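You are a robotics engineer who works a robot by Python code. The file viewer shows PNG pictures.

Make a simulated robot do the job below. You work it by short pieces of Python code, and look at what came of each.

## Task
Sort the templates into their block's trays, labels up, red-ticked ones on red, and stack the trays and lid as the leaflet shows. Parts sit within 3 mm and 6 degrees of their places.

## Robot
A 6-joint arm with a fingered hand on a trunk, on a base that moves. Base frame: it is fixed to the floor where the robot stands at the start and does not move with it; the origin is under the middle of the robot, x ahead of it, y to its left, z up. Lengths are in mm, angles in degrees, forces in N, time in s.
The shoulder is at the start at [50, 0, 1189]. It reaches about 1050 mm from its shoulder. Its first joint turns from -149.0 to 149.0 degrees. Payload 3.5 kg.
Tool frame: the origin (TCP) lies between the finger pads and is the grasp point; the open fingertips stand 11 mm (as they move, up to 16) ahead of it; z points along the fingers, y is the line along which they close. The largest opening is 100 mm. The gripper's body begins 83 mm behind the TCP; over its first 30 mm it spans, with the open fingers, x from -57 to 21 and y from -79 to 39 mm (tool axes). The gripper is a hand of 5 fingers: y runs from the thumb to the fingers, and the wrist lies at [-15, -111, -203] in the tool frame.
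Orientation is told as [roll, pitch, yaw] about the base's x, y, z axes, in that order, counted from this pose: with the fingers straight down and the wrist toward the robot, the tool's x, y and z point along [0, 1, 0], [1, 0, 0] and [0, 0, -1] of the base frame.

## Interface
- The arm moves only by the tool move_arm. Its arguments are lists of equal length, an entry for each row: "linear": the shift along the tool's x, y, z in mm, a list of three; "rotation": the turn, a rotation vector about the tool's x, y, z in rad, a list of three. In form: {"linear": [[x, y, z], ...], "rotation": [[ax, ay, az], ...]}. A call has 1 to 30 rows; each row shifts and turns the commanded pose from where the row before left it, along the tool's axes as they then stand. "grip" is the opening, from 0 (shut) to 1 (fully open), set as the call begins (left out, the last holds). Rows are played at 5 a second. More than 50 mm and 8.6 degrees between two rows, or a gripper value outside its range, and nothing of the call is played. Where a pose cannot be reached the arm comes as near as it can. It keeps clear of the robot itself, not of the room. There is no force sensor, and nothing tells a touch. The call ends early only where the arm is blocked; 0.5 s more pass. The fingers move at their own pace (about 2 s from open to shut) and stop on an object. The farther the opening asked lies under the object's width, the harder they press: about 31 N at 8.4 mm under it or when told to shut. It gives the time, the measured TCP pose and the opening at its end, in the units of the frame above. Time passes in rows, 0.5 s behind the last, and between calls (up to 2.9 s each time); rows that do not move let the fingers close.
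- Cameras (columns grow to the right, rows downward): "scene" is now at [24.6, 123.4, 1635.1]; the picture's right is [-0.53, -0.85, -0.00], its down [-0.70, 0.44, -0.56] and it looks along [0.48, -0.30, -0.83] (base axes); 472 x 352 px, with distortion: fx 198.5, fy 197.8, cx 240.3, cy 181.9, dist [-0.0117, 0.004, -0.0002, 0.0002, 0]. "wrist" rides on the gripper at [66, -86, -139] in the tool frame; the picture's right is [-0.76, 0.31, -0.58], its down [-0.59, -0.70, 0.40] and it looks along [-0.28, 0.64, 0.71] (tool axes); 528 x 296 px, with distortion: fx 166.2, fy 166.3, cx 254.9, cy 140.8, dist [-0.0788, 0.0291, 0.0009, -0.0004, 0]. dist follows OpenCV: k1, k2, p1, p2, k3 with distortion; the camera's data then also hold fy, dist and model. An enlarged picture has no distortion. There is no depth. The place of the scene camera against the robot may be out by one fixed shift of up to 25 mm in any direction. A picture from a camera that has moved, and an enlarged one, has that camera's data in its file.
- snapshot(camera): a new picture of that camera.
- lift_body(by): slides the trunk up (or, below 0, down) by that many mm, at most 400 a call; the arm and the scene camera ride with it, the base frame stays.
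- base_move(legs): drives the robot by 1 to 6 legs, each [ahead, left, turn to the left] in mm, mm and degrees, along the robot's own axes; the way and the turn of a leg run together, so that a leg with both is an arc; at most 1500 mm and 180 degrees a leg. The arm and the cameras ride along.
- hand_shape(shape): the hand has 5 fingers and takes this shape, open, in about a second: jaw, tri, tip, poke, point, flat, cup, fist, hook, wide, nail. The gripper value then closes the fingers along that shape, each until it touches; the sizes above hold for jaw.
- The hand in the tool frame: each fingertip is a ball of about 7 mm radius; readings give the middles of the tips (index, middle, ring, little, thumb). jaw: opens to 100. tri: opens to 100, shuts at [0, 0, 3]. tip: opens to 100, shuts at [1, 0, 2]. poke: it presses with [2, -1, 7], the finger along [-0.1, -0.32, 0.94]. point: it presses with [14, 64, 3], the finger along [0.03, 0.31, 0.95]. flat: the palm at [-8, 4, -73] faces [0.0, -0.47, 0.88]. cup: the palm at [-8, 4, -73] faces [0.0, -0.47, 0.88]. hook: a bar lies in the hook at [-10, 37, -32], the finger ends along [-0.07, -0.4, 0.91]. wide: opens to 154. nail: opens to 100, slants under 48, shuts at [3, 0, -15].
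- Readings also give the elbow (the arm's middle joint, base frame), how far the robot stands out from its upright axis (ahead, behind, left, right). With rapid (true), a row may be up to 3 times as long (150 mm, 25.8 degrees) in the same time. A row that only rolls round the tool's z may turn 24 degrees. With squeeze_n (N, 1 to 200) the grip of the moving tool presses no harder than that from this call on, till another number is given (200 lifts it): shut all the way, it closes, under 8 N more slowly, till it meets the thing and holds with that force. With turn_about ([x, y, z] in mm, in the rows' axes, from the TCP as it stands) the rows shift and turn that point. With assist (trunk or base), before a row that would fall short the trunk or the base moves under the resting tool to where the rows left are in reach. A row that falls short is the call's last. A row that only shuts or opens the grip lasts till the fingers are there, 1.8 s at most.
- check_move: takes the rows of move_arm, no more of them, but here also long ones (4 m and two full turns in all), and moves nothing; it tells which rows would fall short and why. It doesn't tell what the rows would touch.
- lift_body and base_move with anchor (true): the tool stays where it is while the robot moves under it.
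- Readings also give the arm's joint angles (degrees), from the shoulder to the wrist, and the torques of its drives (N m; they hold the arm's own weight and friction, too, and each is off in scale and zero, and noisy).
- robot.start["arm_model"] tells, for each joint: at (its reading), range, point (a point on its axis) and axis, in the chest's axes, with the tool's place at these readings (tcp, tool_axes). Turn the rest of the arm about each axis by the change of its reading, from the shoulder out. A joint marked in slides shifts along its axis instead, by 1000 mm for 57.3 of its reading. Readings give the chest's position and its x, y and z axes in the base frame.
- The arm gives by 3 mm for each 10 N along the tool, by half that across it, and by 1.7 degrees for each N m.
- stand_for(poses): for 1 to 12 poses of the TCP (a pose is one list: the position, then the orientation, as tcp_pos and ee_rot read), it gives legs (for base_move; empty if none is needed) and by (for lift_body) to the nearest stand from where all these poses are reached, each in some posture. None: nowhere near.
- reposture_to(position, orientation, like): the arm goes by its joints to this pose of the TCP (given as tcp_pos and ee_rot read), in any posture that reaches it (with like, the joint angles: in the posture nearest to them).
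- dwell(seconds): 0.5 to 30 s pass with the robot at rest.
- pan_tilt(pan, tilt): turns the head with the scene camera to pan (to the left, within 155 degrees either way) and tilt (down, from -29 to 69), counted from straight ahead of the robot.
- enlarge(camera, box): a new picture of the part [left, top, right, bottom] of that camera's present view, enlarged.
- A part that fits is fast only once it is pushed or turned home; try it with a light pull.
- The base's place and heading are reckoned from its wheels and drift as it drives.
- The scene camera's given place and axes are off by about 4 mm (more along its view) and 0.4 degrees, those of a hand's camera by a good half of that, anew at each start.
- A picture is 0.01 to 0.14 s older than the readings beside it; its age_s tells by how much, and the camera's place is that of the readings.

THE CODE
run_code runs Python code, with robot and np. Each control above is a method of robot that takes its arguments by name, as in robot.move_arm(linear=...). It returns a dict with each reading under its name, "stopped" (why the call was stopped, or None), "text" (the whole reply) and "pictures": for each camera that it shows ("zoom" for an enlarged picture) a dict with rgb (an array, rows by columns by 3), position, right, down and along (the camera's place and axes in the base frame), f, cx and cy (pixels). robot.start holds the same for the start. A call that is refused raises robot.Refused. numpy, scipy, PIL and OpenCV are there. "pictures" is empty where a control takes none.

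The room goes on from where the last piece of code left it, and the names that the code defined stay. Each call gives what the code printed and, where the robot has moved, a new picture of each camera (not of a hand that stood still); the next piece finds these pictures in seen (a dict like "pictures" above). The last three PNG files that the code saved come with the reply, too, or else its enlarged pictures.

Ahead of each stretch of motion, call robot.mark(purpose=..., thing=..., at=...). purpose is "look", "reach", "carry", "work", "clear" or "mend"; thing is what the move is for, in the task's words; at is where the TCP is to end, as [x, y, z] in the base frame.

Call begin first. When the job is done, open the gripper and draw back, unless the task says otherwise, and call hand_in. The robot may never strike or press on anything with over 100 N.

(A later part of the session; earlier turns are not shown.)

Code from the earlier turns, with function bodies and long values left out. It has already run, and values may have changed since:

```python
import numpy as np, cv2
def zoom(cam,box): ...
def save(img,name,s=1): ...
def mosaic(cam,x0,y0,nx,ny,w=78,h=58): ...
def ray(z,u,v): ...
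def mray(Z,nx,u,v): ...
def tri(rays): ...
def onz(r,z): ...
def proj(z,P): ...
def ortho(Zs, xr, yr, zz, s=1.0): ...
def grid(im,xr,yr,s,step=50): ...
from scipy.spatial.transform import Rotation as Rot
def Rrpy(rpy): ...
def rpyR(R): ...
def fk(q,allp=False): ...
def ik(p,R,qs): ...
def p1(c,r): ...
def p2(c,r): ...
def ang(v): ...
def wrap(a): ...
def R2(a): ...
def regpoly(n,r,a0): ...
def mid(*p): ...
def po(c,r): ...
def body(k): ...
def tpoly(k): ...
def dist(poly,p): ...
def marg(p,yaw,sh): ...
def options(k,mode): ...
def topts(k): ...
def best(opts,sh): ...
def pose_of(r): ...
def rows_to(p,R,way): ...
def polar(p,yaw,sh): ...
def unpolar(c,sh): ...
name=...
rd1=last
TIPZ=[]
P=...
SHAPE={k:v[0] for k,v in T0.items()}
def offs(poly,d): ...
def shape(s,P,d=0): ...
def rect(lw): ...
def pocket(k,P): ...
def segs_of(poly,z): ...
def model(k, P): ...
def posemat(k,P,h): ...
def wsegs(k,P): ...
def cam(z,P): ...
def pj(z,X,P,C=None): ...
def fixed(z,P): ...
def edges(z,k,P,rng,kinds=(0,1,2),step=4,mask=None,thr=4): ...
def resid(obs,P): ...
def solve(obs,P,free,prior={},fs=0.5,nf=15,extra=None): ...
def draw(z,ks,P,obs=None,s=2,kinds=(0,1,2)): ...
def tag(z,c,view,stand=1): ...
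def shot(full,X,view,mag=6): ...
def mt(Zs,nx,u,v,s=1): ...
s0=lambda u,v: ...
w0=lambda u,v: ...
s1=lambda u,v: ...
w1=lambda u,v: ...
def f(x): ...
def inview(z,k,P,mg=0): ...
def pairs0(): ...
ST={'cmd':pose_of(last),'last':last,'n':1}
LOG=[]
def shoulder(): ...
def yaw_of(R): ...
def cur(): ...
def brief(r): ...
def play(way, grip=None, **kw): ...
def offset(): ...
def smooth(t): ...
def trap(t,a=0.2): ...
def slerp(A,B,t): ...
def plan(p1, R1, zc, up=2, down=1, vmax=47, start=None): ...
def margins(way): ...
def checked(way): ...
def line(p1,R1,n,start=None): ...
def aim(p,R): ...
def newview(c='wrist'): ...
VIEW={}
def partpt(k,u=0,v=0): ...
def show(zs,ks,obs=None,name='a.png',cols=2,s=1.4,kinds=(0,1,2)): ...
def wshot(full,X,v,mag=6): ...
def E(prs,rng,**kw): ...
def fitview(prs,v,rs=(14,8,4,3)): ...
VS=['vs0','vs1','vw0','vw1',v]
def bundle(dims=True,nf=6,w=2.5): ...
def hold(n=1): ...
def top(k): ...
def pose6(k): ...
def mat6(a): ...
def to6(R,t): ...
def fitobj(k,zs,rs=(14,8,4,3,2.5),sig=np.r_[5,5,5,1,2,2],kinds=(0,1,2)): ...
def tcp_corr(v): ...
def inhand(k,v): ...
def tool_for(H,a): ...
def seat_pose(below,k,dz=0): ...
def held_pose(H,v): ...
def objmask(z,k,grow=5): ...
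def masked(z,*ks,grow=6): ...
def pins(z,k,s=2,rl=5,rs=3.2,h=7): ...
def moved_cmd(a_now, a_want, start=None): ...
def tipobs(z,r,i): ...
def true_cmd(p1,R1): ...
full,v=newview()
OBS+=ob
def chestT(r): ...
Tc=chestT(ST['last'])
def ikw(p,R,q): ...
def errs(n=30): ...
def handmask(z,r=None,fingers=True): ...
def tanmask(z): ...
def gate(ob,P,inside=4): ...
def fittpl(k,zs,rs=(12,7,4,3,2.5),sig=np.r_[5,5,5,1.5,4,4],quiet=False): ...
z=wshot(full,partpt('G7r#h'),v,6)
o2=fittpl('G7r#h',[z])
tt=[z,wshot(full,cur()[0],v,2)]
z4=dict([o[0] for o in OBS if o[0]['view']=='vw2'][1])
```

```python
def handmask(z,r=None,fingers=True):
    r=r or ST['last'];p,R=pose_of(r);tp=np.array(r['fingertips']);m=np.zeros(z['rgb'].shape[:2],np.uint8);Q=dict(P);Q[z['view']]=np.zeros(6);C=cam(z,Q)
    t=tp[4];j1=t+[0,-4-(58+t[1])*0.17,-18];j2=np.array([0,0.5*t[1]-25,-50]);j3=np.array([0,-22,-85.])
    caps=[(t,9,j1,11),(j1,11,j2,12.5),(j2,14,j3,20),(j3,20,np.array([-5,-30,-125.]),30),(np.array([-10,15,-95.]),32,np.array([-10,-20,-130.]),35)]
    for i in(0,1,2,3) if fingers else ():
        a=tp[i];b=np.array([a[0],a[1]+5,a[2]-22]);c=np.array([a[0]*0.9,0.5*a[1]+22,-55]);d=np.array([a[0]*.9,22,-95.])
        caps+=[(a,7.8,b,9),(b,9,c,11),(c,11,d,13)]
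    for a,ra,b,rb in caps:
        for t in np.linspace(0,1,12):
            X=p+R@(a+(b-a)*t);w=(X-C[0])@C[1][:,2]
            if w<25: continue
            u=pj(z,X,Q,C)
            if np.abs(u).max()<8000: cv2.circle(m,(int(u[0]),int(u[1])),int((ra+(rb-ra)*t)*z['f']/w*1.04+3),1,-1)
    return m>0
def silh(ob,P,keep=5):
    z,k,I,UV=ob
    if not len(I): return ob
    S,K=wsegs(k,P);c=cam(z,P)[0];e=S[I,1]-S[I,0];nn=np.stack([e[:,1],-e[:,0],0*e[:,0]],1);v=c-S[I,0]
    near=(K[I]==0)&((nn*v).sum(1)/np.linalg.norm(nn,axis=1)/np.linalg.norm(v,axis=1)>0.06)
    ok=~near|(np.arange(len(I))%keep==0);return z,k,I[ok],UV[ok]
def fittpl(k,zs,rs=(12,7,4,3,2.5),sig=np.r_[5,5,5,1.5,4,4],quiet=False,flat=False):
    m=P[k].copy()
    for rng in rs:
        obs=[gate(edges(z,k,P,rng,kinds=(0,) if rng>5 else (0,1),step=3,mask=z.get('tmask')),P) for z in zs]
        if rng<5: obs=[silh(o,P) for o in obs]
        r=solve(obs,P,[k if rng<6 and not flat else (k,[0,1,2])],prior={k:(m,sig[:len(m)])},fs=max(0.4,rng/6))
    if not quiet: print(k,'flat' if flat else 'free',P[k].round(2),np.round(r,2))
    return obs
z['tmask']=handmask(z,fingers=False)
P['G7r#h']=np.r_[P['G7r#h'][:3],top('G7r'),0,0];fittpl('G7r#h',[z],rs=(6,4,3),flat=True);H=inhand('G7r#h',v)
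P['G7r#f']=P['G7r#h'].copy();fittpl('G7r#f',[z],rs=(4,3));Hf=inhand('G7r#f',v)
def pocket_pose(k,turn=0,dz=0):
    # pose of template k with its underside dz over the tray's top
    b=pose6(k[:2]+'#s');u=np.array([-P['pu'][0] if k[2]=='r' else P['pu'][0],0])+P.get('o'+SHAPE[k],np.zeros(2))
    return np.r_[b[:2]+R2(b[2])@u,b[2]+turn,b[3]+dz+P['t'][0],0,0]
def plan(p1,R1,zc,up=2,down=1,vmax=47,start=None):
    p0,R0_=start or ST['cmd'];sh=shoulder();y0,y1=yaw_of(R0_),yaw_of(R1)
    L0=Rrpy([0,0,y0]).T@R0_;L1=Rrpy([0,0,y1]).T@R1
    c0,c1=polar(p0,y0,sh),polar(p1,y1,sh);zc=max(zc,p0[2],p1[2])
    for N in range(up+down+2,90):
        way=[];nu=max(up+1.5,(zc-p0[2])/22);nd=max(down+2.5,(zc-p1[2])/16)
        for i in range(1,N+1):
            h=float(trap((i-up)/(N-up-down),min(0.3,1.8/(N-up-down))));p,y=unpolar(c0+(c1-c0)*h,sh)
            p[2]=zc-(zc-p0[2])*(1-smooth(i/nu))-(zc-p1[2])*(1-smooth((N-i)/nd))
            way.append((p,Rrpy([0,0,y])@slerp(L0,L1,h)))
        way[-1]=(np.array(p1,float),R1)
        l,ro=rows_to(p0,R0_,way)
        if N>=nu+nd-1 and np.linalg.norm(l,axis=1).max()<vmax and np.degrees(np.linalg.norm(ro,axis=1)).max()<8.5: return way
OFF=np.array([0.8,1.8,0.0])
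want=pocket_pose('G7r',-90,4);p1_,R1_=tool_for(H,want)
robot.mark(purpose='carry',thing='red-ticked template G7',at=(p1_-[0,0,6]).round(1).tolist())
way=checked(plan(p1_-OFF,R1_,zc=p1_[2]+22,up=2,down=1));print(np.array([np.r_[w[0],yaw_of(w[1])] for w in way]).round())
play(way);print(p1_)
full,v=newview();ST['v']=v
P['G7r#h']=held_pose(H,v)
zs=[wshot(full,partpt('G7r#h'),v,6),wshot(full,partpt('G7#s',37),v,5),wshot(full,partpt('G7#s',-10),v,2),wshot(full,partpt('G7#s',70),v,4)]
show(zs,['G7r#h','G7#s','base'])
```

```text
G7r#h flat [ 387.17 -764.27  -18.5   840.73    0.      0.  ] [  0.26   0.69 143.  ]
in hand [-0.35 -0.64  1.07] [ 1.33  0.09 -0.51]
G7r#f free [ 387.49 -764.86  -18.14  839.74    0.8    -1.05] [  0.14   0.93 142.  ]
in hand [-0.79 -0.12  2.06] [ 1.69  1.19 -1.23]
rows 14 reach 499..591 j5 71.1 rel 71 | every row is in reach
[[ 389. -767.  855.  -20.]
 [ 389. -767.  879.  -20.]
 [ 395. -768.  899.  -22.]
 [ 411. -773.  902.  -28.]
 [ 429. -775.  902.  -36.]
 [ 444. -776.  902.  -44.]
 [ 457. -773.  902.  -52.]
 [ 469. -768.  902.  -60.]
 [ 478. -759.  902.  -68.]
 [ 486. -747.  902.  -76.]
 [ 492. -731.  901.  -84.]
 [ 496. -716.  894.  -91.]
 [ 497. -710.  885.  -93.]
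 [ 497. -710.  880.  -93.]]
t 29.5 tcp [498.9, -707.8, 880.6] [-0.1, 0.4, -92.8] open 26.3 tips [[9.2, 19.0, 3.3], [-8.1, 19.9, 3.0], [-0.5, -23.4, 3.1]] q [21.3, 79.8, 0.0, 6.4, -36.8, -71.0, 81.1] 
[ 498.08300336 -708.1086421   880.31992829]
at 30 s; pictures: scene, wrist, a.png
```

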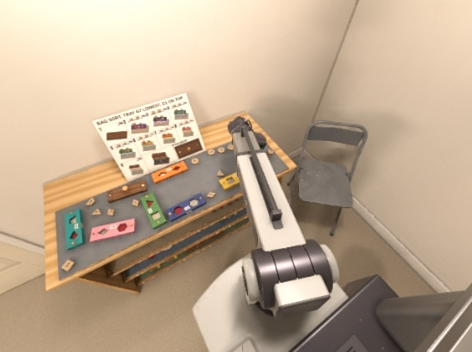

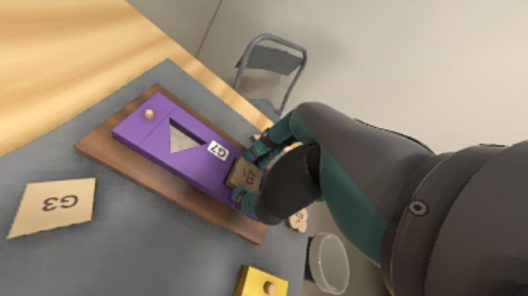

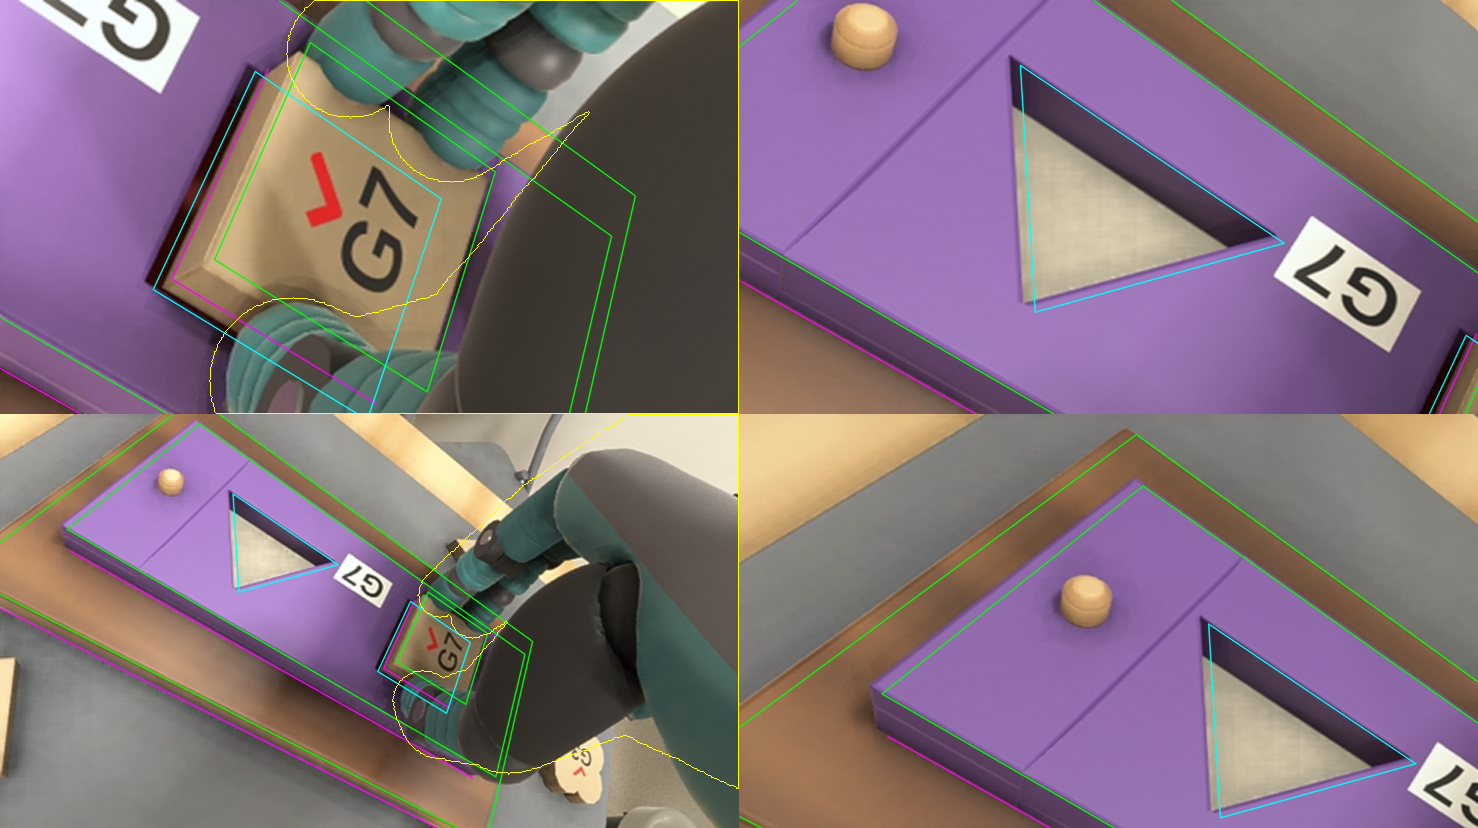

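```python
def newview(c='wrist'):
    ST['n']+=1;v='v%s%d'%(c[0],ST['n']);P[v]=np.zeros(6)
    r=robot.snapshot(camera=c);full=r['pictures'][c]
    if 'tcp_pos' in r: ST['last']=r
    VIEW[v]={k:x for k,x in ST['last'].items() if k!='pictures'}
    if c=='wrist': ST['v']=v
    return full,v
r=robot.snapshot(camera='wrist');print(r.keys(),r['text'],r['pictures']['wrist']['position'],full['position'],seen['wrist']['position'])
full,v=newview()
P['G7r#h']=held_pose(H,v)
z=wshot(full,partpt('G7r#h'),v,6);z['tmask']=handmask(z,fingers=False)
st=[(masked(wshot(full,partpt('G7#s',u,w),v,m),'G7r#h',grow=20),'G7#s') for u,w,m in((37,0,5),(72,0,4),(0,20,4))]+[(wshot(full,partpt('G3w'),v,3),'G3w')]
ob=fitview(st,v,rs=(12,6,4,3))
P['G7r#h']=held_pose(H,v)+[0,0,0,-2,0,0]
o2=fittpl('G7r#h',[z],sig=np.r_[3,3,3,3,5,5]);H2=inhand('G7r#h',v);print(want)
save(np.vstack([cv2.resize(z['rgb'],None,fx=2.4,fy=2.4,interpolation=cv2.INTER_CUBIC),draw(z,['G7r#h','G7#s'],P,o2,s=2.4)]),'a.png')
```

```text
dict_keys(['stopped', 'text', 'taken', 'pictures']) taken [ 568.9 -626.8 1020.2] [ 568.9 -626.8 1020.2] [ 568.9 -626.8 1020.2]
vw10 [-2.84  0.33 -1.33 -0.17 -0.27  0.19] [  0.29   0.89 504.  ]
G7r#h free [ 497.18 -706.64  -92.01  876.95    1.01    2.57] [  0.07   0.95 133.  ]
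in hand [ 0.12 -1.46  2.24] [ 0.56 -2.79  0.65]
[ 497.76512162 -707.44430778  -91.6329992   879.2600459     0.            0.        ]
at 30 s; pictures: a.png
```

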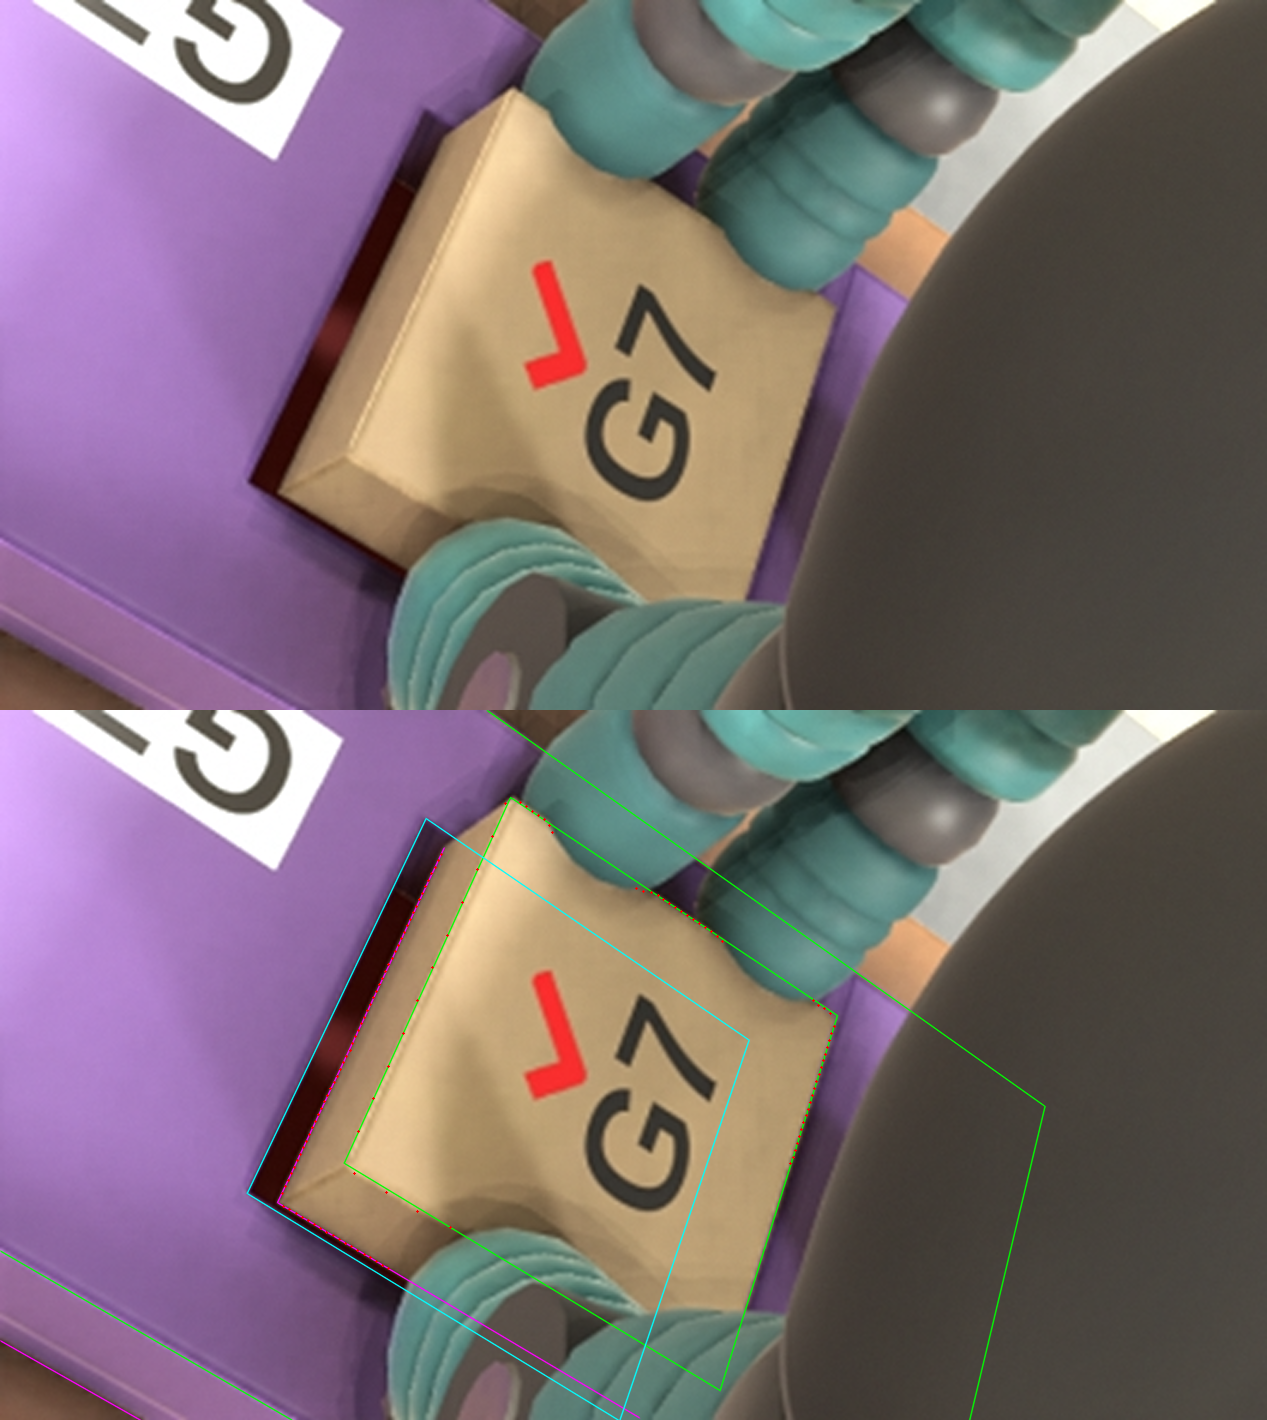

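```python
OBS+=ob;VS.append(v)
def bottom(a): R,t=mat6(a);return t+R@[0,0,-P['t'][0]]
def look_tpl(k,H,extra=(),sig=np.r_[3,3,3,1.5,4,4],pic=True):
    full,v=newview();g=k[:2]+'#s';kh=k+'#h'
    P[v]=P[VS[-1]].copy() if np.linalg.norm(np.array(VIEW[VS[-1]]['tcp_pos'])-VIEW[v]['tcp_pos'])<15 else np.zeros(6)
    P[kh]=held_pose(H,v)
    z=wshot(full,partpt(kh),v,6);z['tmask']=handmask(z,fingers=False)
    st=[]
    for u,w,m in((37,0,5),(-37,0,5),(72,0,4),(-72,0,4),(0,20,4),(0,-20,4)):
        uv,ww=proj(full,partpt(g,u,w))
        if ww>30 and 0<uv[0]<330 and 0<uv[1]<296: st.append((masked(wshot(full,partpt(g,u,w),v,m),kh,grow=int(4*m)),g))
    st+=[(masked(wshot(full,partpt(e),v,4),kh,g,grow=10),e) for e in extra]
    ob=fitview(st,v,rs=(14,8,4,3));VS.append(v);OBS.extend(ob)
    P[kh]=held_pose(H,v);o2=fittpl(kh,[z],sig=sig);H2=inhand(kh,v)
    w=pocket_pose(k,ST['turn']);print('bottom err',(bottom(P[kh])-bottom(w)).round(2),'yaw err',round(wrap(P[kh][2]-w[2]),2),'tilt',P[kh][4:].round(1),'tcp',tcp_corr(v)[0].round(2))
    if pic:
        show([z]+[s[0] for s in st[:3]],[kh,g],o2+ob,s=1.4);save(cv2.resize(z['rgb'],None,fx=2,fy=2,interpolation=cv2.INTER_CUBIC),'b.png')
    return H2
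def want_pose(k,dz,tiltfix=0.7):
    a=P[k+'#h'];w=pocket_pose(k,ST['turn'],dz);b=bottom(w);w[4:]=a[4:]*(1-tiltfix);d=b-bottom(w);w[[0,1,3]]+=d;return w
ST['turn']=-90
play(line(*moved_cmd(P['G7r#h'],want_pose('G7r',1.8)),2))
H=look_tpl('G7r',H2,extra=['G3w'])
```

```text
t 30.4 tcp [497.9, -708.5, 879.6] [1.7, -0.1, -92.4] open 26.3 tips [[9.2, 19.0, 3.3], [-8.1, 19.9, 3.0], [-0.5, -23.4, 3.1]] q [21.4, 79.6, 0.0, 6.0, -37.1, -69.1, 82.1] 
vw11 [-2.57  1.22 -0.59 -0.1  -0.01  0.03] [  0.28   0.84 744.  ]
G7r#h free [ 498.01 -706.36  -91.29  878.14   -0.68   -2.63] [  0.11   0.94 147.  ]
in hand [ 2.55 -1.32  1.08] [ 1.07  0.94 -0.37]
bottom err [0.74 0.96 2.89] yaw err 0.35 tilt [-0.7 -2.6] tcp [ 495.38 -707.57  879.15]
at 30 s; pictures: scene, wrist, a.png, b.png
```

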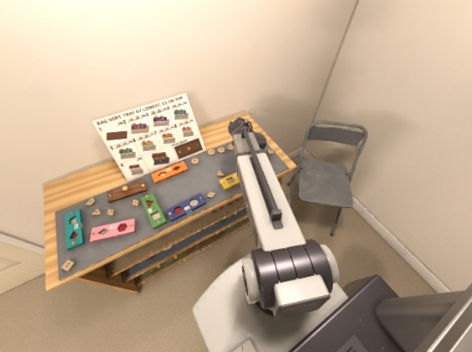

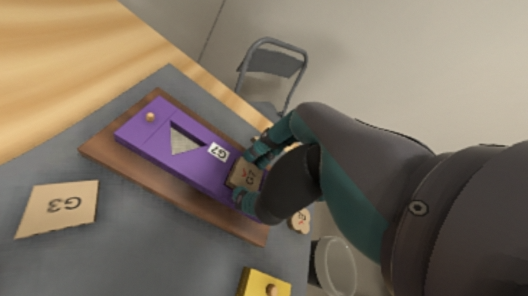

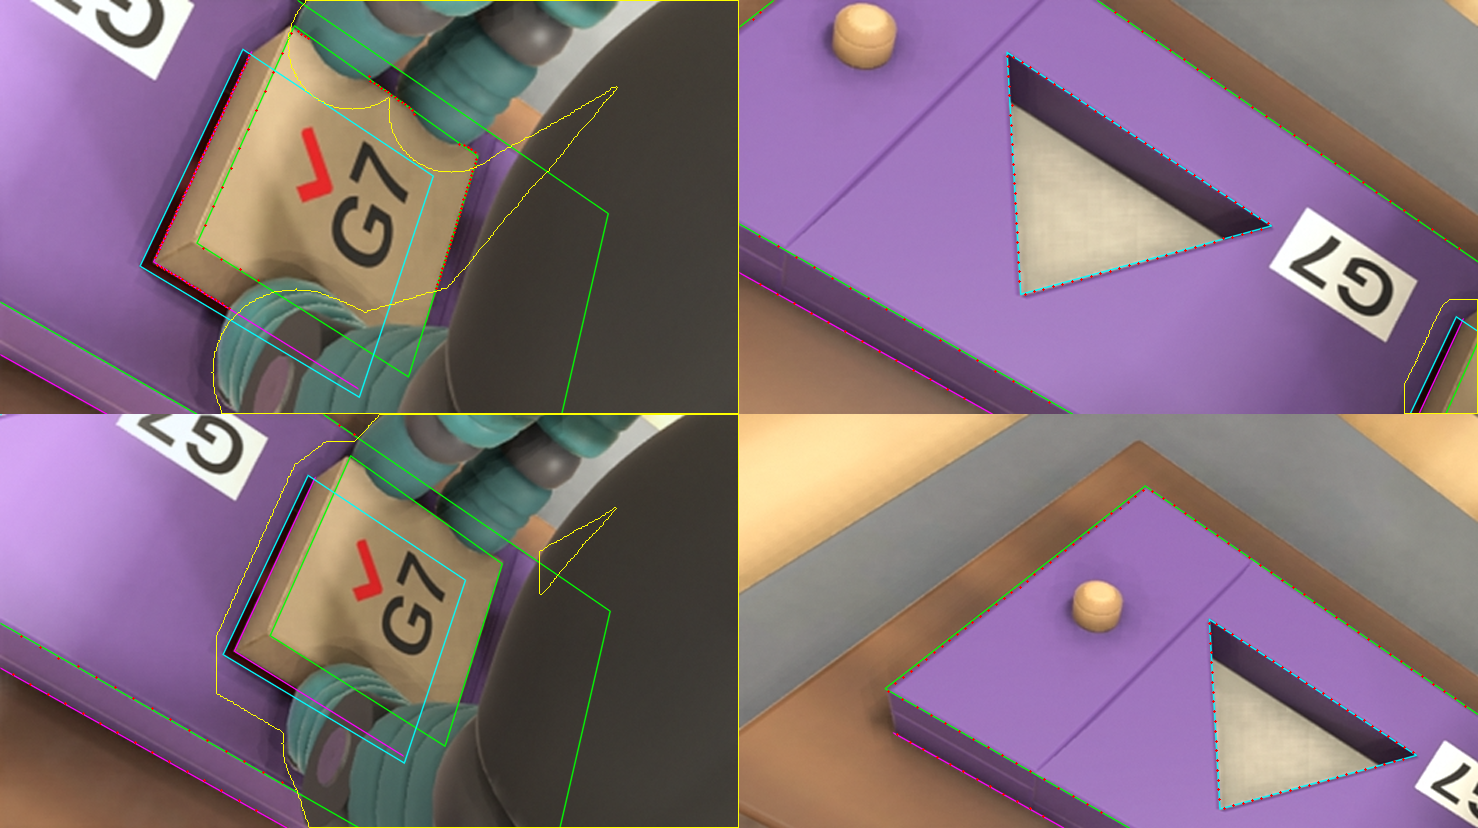

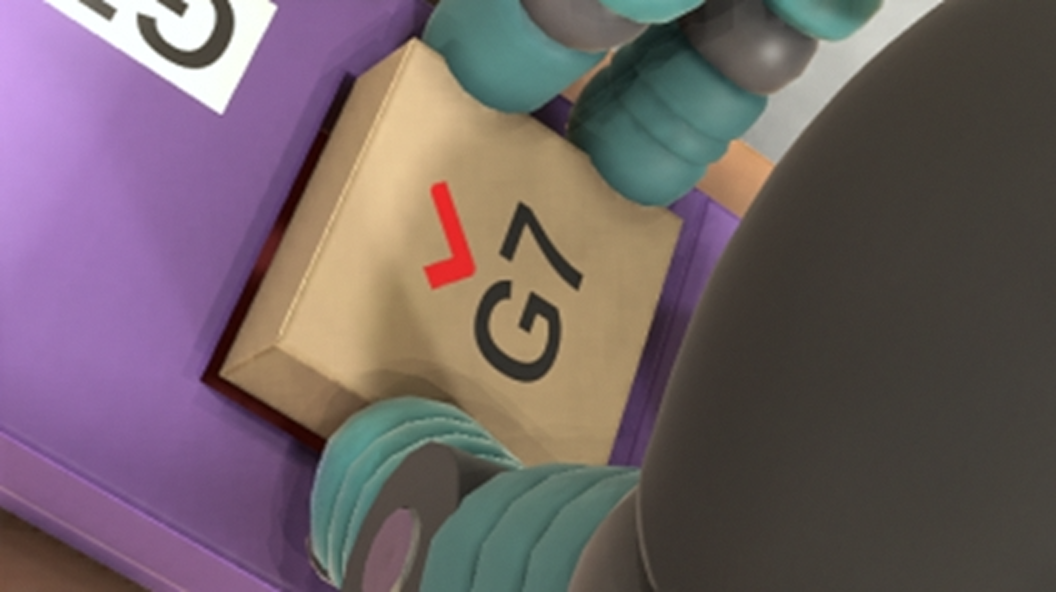

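```python
CP={}
for o in OBS:
    if o[0]['cam']=='w': CP[o[0]['view']]=o[0]
CP['vw9']=zs[0]
VIEW['vw0']=robot.start;VIEW['vw1']=rd1
he=[]
for vv,zz in CP.items():
    p,R=pose_of(VIEW[vv]);Rc=np.array([zz['right'],zz['down'],zz['along']]).T;he.append((R.T@(zz['position']-p),R.T@Rc))
    print(vv,he[-1][0].round(2),np.degrees(Rot.from_matrix(he[-1][1]@he[0][1].T).as_rotvec()).round(2))
ims=[]
for i in range(3):
    zz=zoom('wrist',[205,140,293,205]);ims.append(zz['rgb']);print(zz['position'],zz['f'],zz['cx'],zz['cy'])
def rewarp(zo,zz):
    s=zz['f']/zo['f'];M=np.array([[s,0,zz['cx']-s*zo['cx']],[0,s,zz['cy']-s*zo['cy']]]);return cv2.warpAffine(zo['rgb'],M,zz['rgb'].shape[1::-1])
ims=[rewarp(tt[0],zz),rewarp(zs[0],zz),rewarp(z,zz)]+ims
for im in ims:
    for x in range(0,528,66): im[:,x]=255
    for y in range(0,296,74): im[y]=255
save(np.vstack([np.hstack(ims[:3]),np.hstack(ims[3:])]),'a.png')
```

```text
vw0 [  64.8   -84.96 -139.65] [-0. -0.  0.]
vw1 [  65.85  -85.7  -140.  ] [ 0.07  0.07 -0.19]
vw2 [  64.82  -86.58 -139.36] [ 0.   -0.14 -0.08]
vw3 [  65.1   -85.59 -139.08] [ 0.02  0.06 -0.17]
vw4 [  65.94  -86.8  -138.36] [-0.08  0.01 -0.01]
vw5 [  65.76  -86.56 -138.85] [-0.04  0.04 -0.22]
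vw6 [  66.41  -86.32 -140.13] [ 0.05  0.03 -0.16]
vw7 [  65.25  -86.53 -138.23] [ 0.01 -0.03 -0.12]
vw8 [  65.94  -84.92 -139.73] [-0.19 -0.25 -0.13]
vw10 [  65.72  -85.3  -139.12] [ 0.04 -0.22 -0.12]
vw11 [  67.96  -85.   -139.79] [-0.1  -0.08 -0.13]
vw9 [  65.72  -85.3  -139.12] [ 0.04 -0.22 -0.12]
[ 565.2 -626.  1021.2] 744.4 290.9 3.8
[ 565.2 -626.  1021.2] 744.4 290.9 3.8
[ 565.2 -626.  1021.2] 744.4 290.9 3.8
at 30 s; pictures: a.png
```

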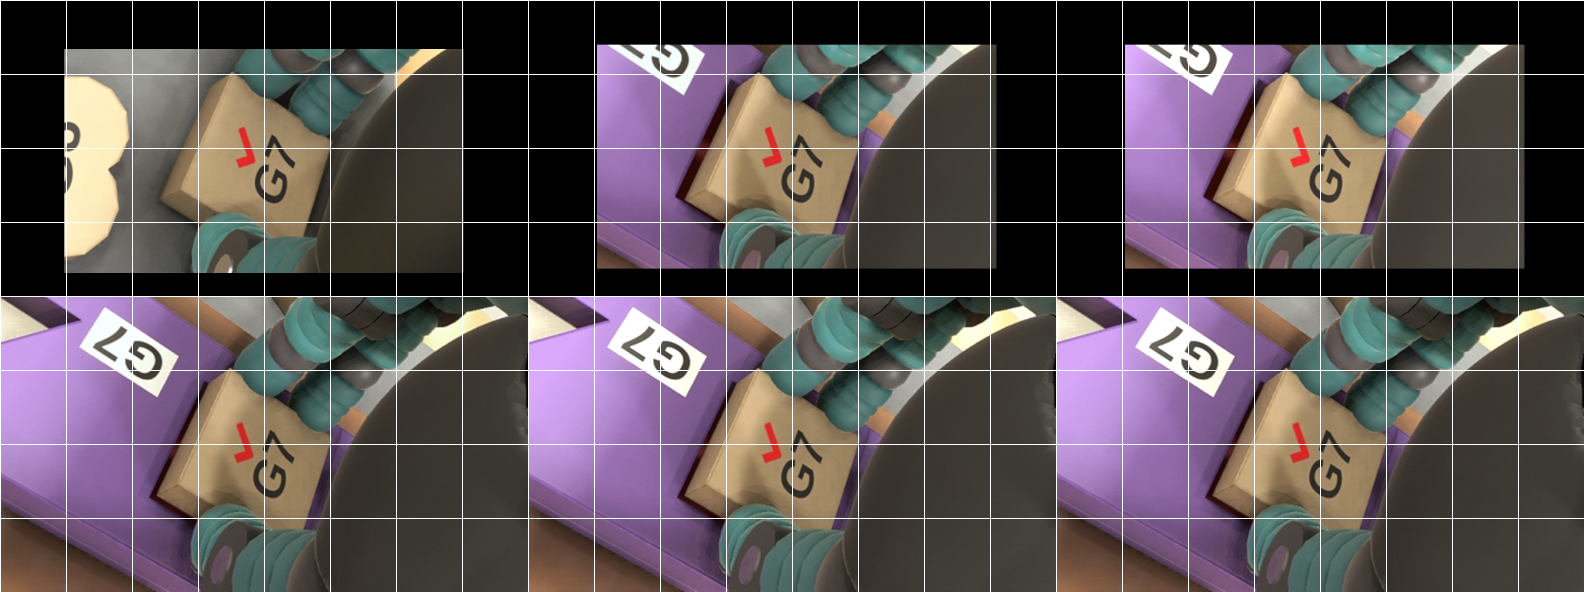

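```python
CAMT=np.mean([h[0] for h in he],0);CAMR=Rot.from_matrix([h[1] for h in he]).mean().as_matrix();print(CAMT)
def tcp_corr(v):
    zz=CP[v];Rc=np.array([zz['right'],zz['down'],zz['along']]).T;a=P[v]
    R=Rot.from_rotvec(np.radians(a[3:])).as_matrix()@Rot.from_matrix(Rc).as_matrix()@CAMR.T
    return zz['position']+a[:3]-R@CAMT,R
def newview(c='wrist'):
    ST['n']+=1;v='v%s%d'%(c[0],ST['n']);P[v]=np.zeros(6)
    full=robot.snapshot(camera=c)['pictures'][c];VIEW[v]={k:x for k,x in ST['last'].items() if k!='pictures'}
    if c=='wrist': ST['v']=v;CP[v]=full
    return full,v
def handmask(z,r=None,fingers=True):
    r=r or ST['last'];tp=np.array(r['fingertips']);m=np.zeros(z['rgb'].shape[:2],np.uint8)
    t=tp[4];j1=t+[0,-4-(58+t[1])*0.17,-18];j2=np.array([0,0.5*t[1]-25,-50]);j3=np.array([0,-22,-85.])
    caps=[(t,9,j1,11),(j1,11,j2,12.5),(j2,14,j3,20),(j3,20,np.array([-5,-30,-125.]),30),(np.array([-10,15,-95.]),32,np.array([-10,-20,-130.]),35)]
    for i in(0,1,2,3) if fingers else ():
        a=tp[i];b=np.array([a[0],a[1]+5,a[2]-22]);c=np.array([a[0]*0.9,0.5*a[1]+22,-55]);d=np.array([a[0]*.9,22,-95.])
        caps+=[(a,7.8,b,9),(b,9,c,11),(c,11,d,13)]
    for a,ra,b,rb in caps:
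        for t in np.linspace(0,1,12):
            d=(a+(b-a)*t-CAMT)@CAMR-P['wt'];w=d[2]
            if w<25: continue
            u=np.array([z['cx'],z['cy']])+z['f']*d[:2]/w
            if np.abs(u).max()<8000: cv2.circle(m,(int(u[0]),int(u[1])),int((ra+(rb-ra)*t)*z['f']/w*1.04+3),1,-1)
    return m>0
for vv in('vw10',): pass
bundle()
OLD=dict(P)
P['G7r#g']=np.r_[387.17,-764.27,-18.5,top('G7r'),0,0];fittpl('G7r#g',[tt[0]],rs=(6,4,3),flat=True);H0=inhand('G7r#g','vw8')
TIGHT=np.r_[3,3,3,0.06,0.12,0.12]
def look_tpl(k,H,extra=(),sig=TIGHT,pic=True):
    full,v=newview();g=k[:2]+'#s';kh=k+'#h'
    P[kh]=held_pose(H,v)
    z=wshot(full,partpt(kh),v,6);z['tmask']=handmask(z,fingers=False)
    st=[]
    for u,w,m in((37,0,5),(-37,0,5),(72,0,4),(-72,0,4),(0,20,4),(0,-20,4)):
        uv,ww=proj(full,partpt(g,u,w))
        if ww>30 and 0<uv[0]<330 and 0<uv[1]<296: st.append((masked(wshot(full,partpt(g,u,w),v,m),kh,grow=5),g))
    st+=[(masked(wshot(full,partpt(e),v,4),kh,g,grow=10),e) for e in extra]
    ob=fitview(st,v,rs=(14,8,4,3));VS.append(v);OBS.extend(ob)
    P[kh]=held_pose(H,v);o2=fittpl(kh,[z],sig=sig);H2=inhand(kh,v)
    w=pocket_pose(k,ST['turn']);ST['err']=np.r_[bottom(P[kh])-bottom(w),wrap(P[kh][2]-w[2])]
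    print('bottom err',ST['err'].round(2),'tilt',P[kh][4:].round(1),'tcp',tcp_corr(v)[0].round(2),'tcp-cmd',(tcp_corr(v)[0]-ST['cmd'][0]).round(2))
    if pic:
        show([z]+[s[0] for s in st[:3]],[kh,g],o2+ob,s=1.4);save(cv2.resize(z['rgb'],None,fx=2,fy=2,interpolation=cv2.INTER_CUBIC),'b.png')
    return H2
H=look_tpl('G7r',H0,extra=['G3w']);errs()
```

```text
[  65.77150013  -85.7946329  -139.28509664]
(np.float64(0.13350903059654315), np.float64(0.9776126997048947), 9827)
z0 [830.02]; T [15.85]; t [10.82]; Tb [18.43]; LW [169.49  57.86]; cl [0.94]; st [-5.46 -7.33  8.49]; sr [ 0.13  0.27 -0.13]; wt [ 1.24 -0.54  1.  ]; wr [ 0.04 -0.07 -0.03]; odo [-3.7  -0.89  0.33]; vw5 [-0.68 -1.22  0.1  -0.06  0.04  0.03]; vw6 [ 0.59  0.12 -0.19  0.1  -0.05 -0.01]; vw7 [ 0.4  -0.37  0.51 -0.02 -0.07 -0.01]; vw8 [0.18 0.28 0.09 0.01 0.   0.03]; vw10 [-0.35 -0.3  -0.38 -0.01  0.01 -0.02]; vw11 [-0.91  0.54  0.23  0.04  0.03 -0.03]; 
G7r#g flat [ 387.78 -764.87  -18.52  840.84    0.      0.  ] [  0.27   0.8  143.  ]
in hand [-0.72 -1.75  1.96] [ 1.33  0.28 -0.23]
vw12 [-1.16  0.65  0.24  0.01 -0.04 -0.03] [  0.12   0.99 776.  ]
G7r#h free [ 498.7  -706.88  -91.47  878.52   -0.52   -1.98] [  0.21   0.89 127.  ]
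in hand [-0.33 -1.99  1.95] [ 0.95  0.28 -0.27]
bottom err [0.69 1.   2.91 0.09] tilt [-0.5 -2. ] tcp [ 498.89 -708.88  880.49] tcp-cmd [0.94 1.86 0.05]
9.4 V [ 0.7  0.8 -0.1] [-0.12  0.11 -0.12] dq [-0.19  0.03  0.03 -0.45 -0.03  0.51] move None
10.6   [ 0.9  0.2 -0.3] [-0.2   0.11 -0.22] dq [-0.19  0.02  0.04 -0.66  0.05  0.72] move [ 0.5 -4.2  0.4  1.8  4.  -2.4]
12.5 V [ 1.1  0.1 -0.5] [-0.15  0.23 -0.21] dq [-0.17  0.05  0.08 -0.68 -0.11  0.75] move [ 0. -0. -0.  0.  0. -0.]
16.9 V [ 0.4  0.6 -1.5] [-0.06 -0.02  0.04] dq [-0.07 -0.11 -0.   -0.04  0.16 -0.05] move [ 19.8   7.3  12.6  16.3 -63.5 -99.9]
17.6 V [0.3 1.  0.1] [0.17 0.08 0.14] dq [-0.06 -0.01  0.03  0.08 -0.18 -0.  ] move [ 0.  -0.3  0.1 -0.2  0.9 -0.4]
18.5 V [0.5 1.6 1.4] [0.12 0.17 0.19] dq [-0.14  0.09  0.02  0.01 -0.28  0.11] move [-0.1 -0.8  0.1 -0.3  0.9 -0.4]
20.6   [1.2 1.2 1.2] [-0.01  0.13  0.17] dq [-0.17  0.1   0.04 -0.06 -0.17  0.11] move [ 0.   2.4 -0.3  0.3 -2.1  1.3]
24.0 V [ 1.   1.6 -1.2] [ 0.1  -0.41 -0.09] dq [-0.08 -0.25 -0.05  0.51  0.46 -0.15] move [ 11.   -6.7 -13.8  -7.6  58.   83.8]
25.2   [-1.1  2.2 -1.6] [ 0.1   0.04 -0.29] dq [-0.12 -0.23 -0.1  -0.17  0.27  0.44] move [ 0.  -2.5  0.5  0.6  2.1 -1.4]
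26.3 V [ 0.5  1.9 -0.5] [-0.13 -0.06 -0.14] dq [-0.24 -0.12 -0.08 -0.21  0.39  0.37] move [-0. -0. -0.  0.  0. -0.]
29.5 V [1.2 1.8 0.2] [-0.05  0.17  0.17] dq [-0.23  0.03  0.04 -0.09 -0.18 -0.04] move [-25.4   6.    4.7 -60.3 -28.1 121.4]
30.4 V [1.  1.8 0.1] [-0.04  0.1   0.14] dq [-0.22  0.01  0.02 -0.07 -0.12  0.02] move [ 0.1 -0.3 -0.4 -0.4  2.1  1. ]
at 30 s; pictures: a.png, b.png
```

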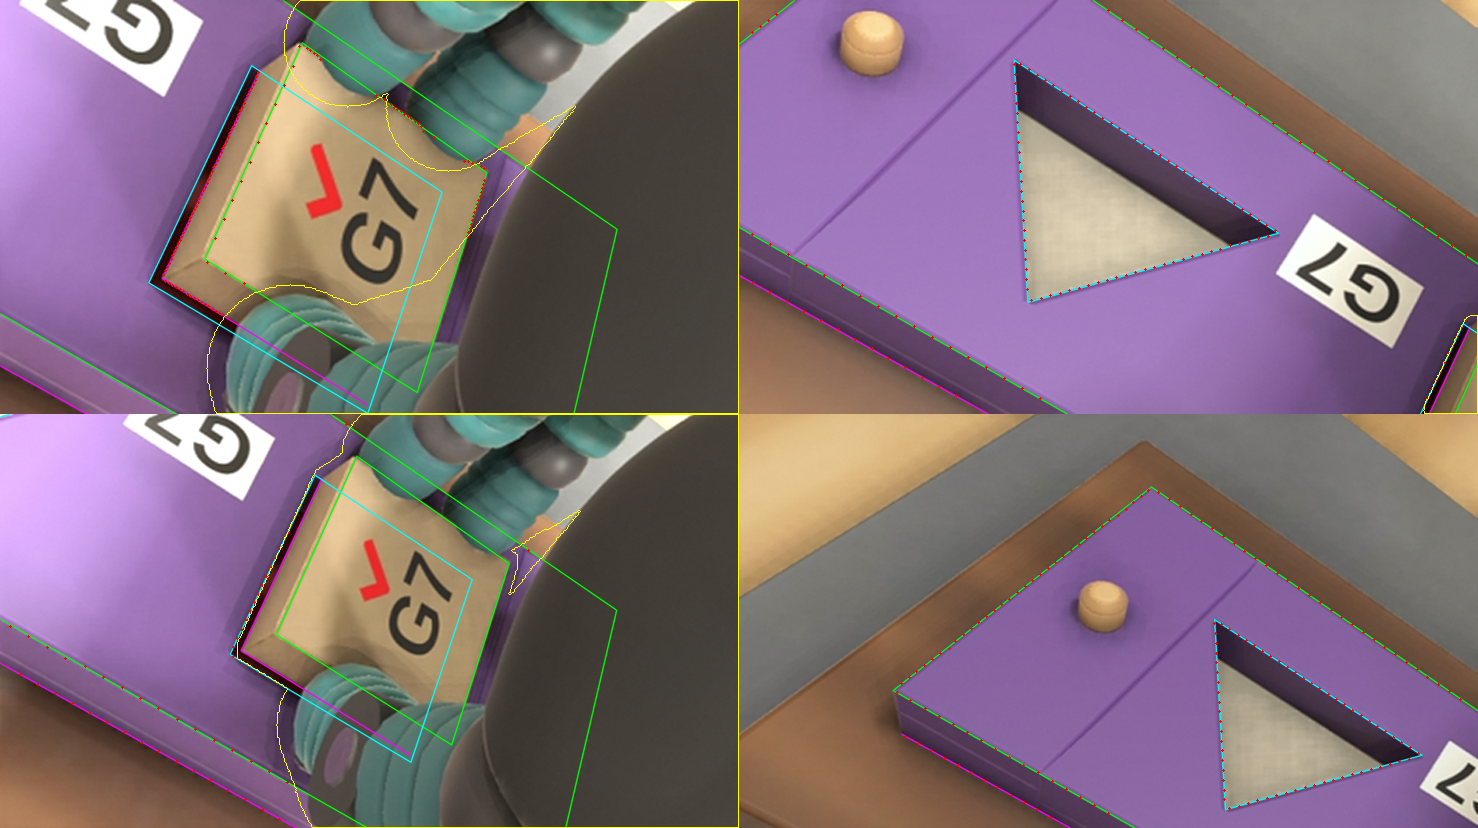

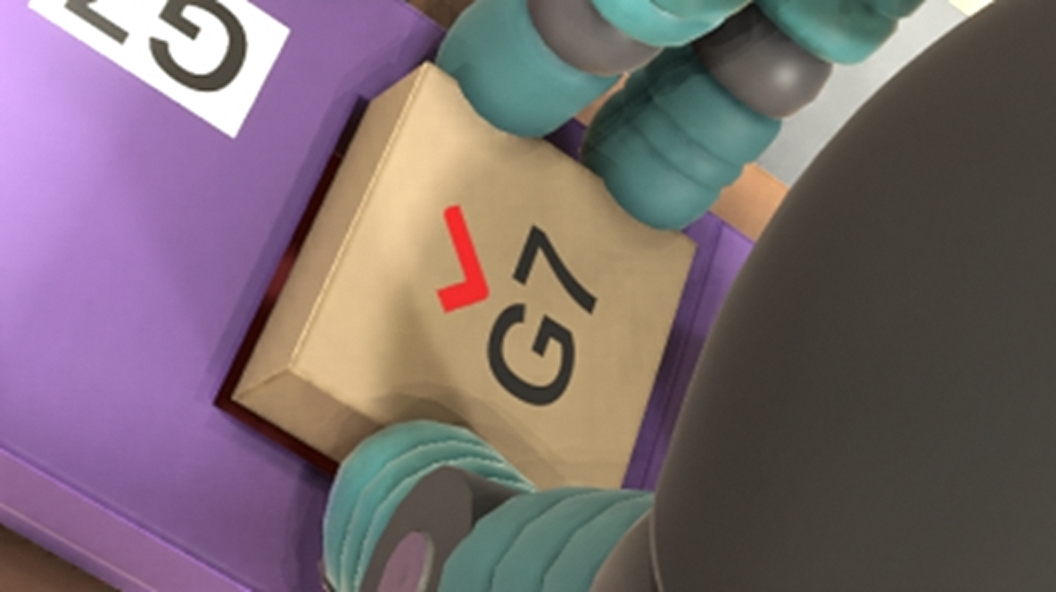

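```python
def insert(k,depth=2.2,tiltfix=1.0):
    a=P[k+'#h'];h=ST['err'][2]
    c1=moved_cmd(a,want_pose(k,min(h,max(2.0,h-1.5)),tiltfix));c2=moved_cmd(a,want_pose(k,-depth,tiltfix))
    play([c1,c1]+line(*c2,2,start=c1))
insert('G7r')
H=look_tpl('G7r',H0,extra=['G3w'])
```

```text
t 31.9 tcp [499.4, -709.5, 875.8] [-0.2, 0.5, -92.5] open 26.3 tips [[9.2, 19.0, 3.3], [-8.4, 19.7, 2.9], [-0.5, -23.4, 3.1]] q [21.5, 79.4, 0.0, 6.5, -36.8, -70.5, 81.0] 
vw13 [-0.96 -1.34  0.85 -0.11 -0.15  0.16] [  0.13   0.99 728.  ]
G7r#h free [ 499.61 -708.37  -91.46  873.45    0.15   -0.17] [ 0.13  0.78 58.  ]
in hand [ 0.26 -1.92  1.96] [ 0.97  0.27 -0.24]
bottom err [ 1.25 -0.36 -2.17  0.09] tilt [ 0.2 -0.2] tcp [ 499.26 -710.29  875.4 ] tcp-cmd [1.56 1.57 0.09]
at 32 s; pictures: scene, wrist, a.png, b.png
```

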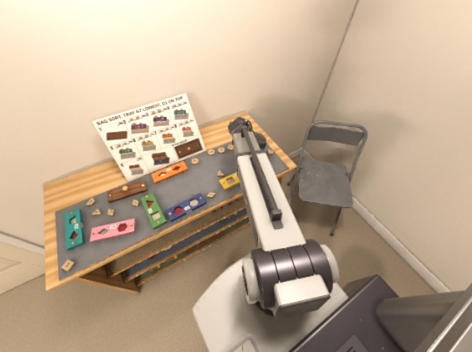

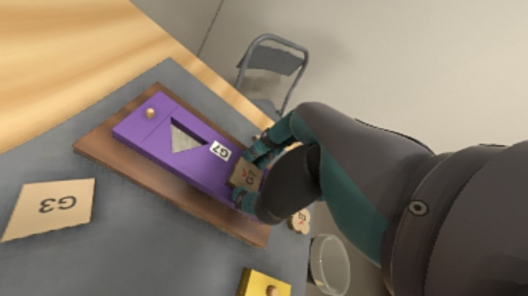

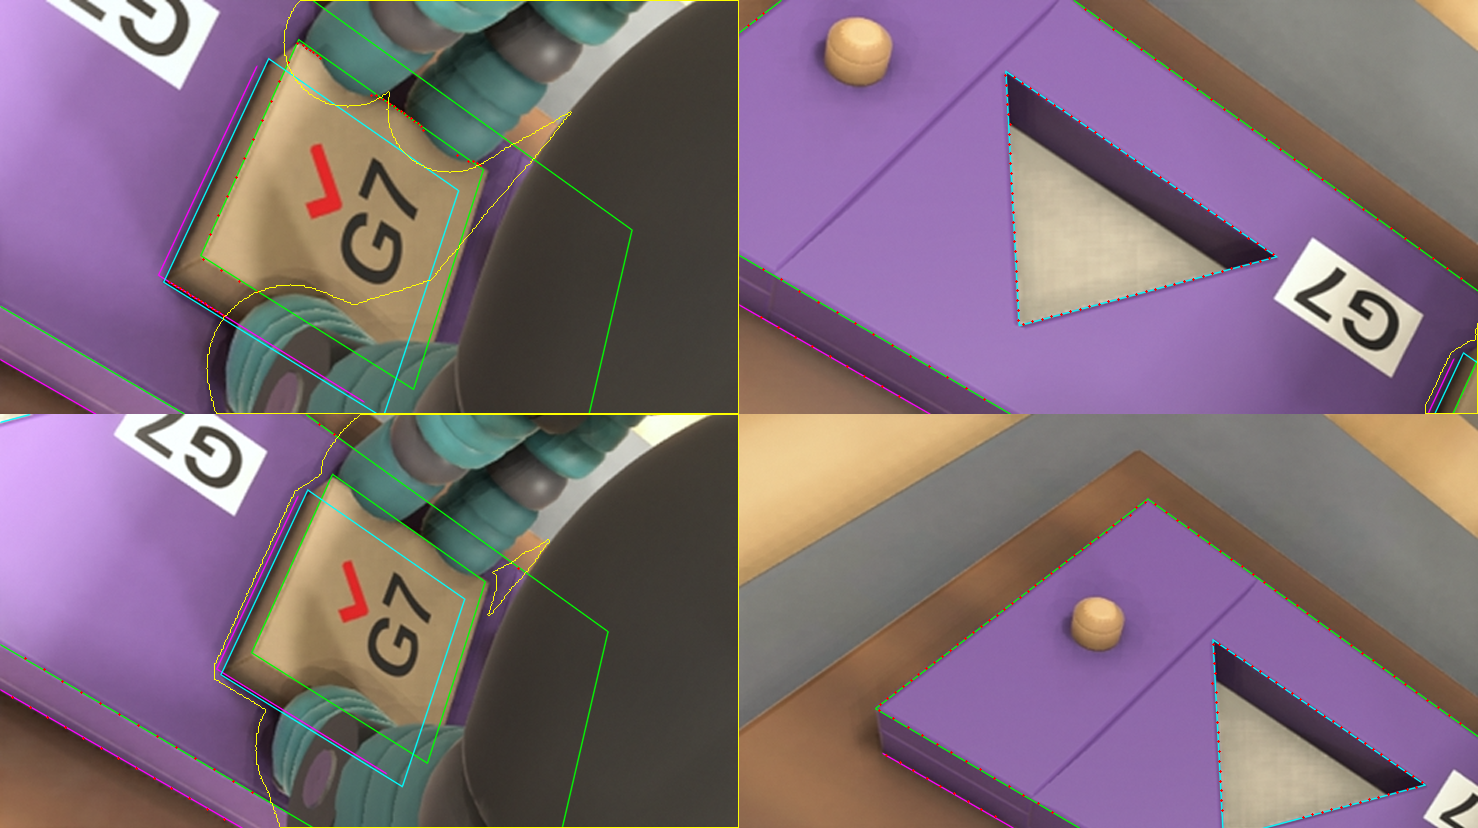

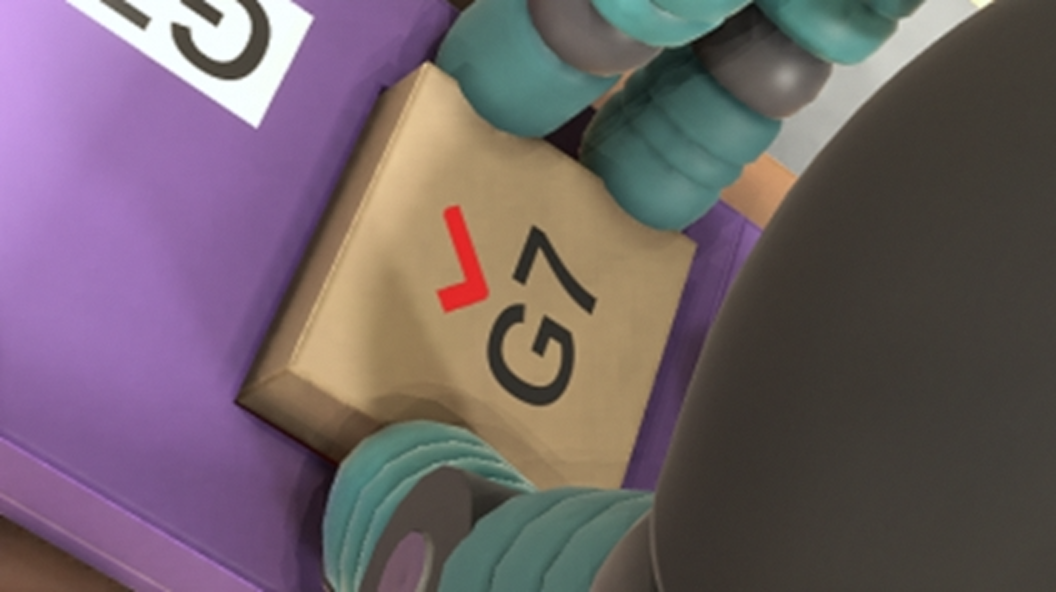

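```python
def release(k,grip,up=24,thing=None):
    robot.mark(purpose='clear',thing=thing or name(k),at=(cur()[0]+[0,0,up]).round(1).tolist())
    c,C=ST['cmd'];play(hold(1)+line(c+[0,0,up],C,2),grip=grip)
def name(k): return ('red-ticked ' if k[2]=='r' else 'plain ')+'template '+k[:2]
def check_tpl(k):
    full,v=newview();g=k[:2]+'#s';ks=k+'#s'
    P[ks]=pocket_pose(k,ST['turn'],-P['t'][0]-0.5)
    st=[]
    for u,w,m in((37,0,5),(-37,0,5),(72,0,4),(-72,0,4)):
        uv,ww=proj(full,partpt(g,u,w))
        if ww>30 and 0<uv[0]<330 and 0<uv[1]<296: st.append((wshot(full,partpt(g,u,w),v,m),g))
    fitview(st,v,rs=(12,6,4,3));z=wshot(full,partpt(ks),v,5);z['tmask']=handmask(z)
    save(np.hstack([cv2.resize(z['rgb'],None,fx=1.5,fy=1.5,interpolation=cv2.INTER_CUBIC),draw(z,[ks,g],P,s=1.5,kinds=(0,))]),'c.png')
release('G7r',0.42)
check_tpl('G7r')
```

```text
t 34.6 tcp [499.0, -710.7, 898.8] [-0.2, 0.5, -92.5] open 43.4 tips [[8.6, 27.8, 4.0], [-8.2, 27.6, 3.2], [-0.1, -28.8, 2.8]] q [21.6, 81.5, 0.0, 6.2, -36.4, -72.1, 79.5] 
vw14 [ 0.09 -0.27 -0.21  0.1  -0.05 -0.03] [  0.19   0.97 542.  ]
at 35 s; pictures: scene, wrist, c.png
```

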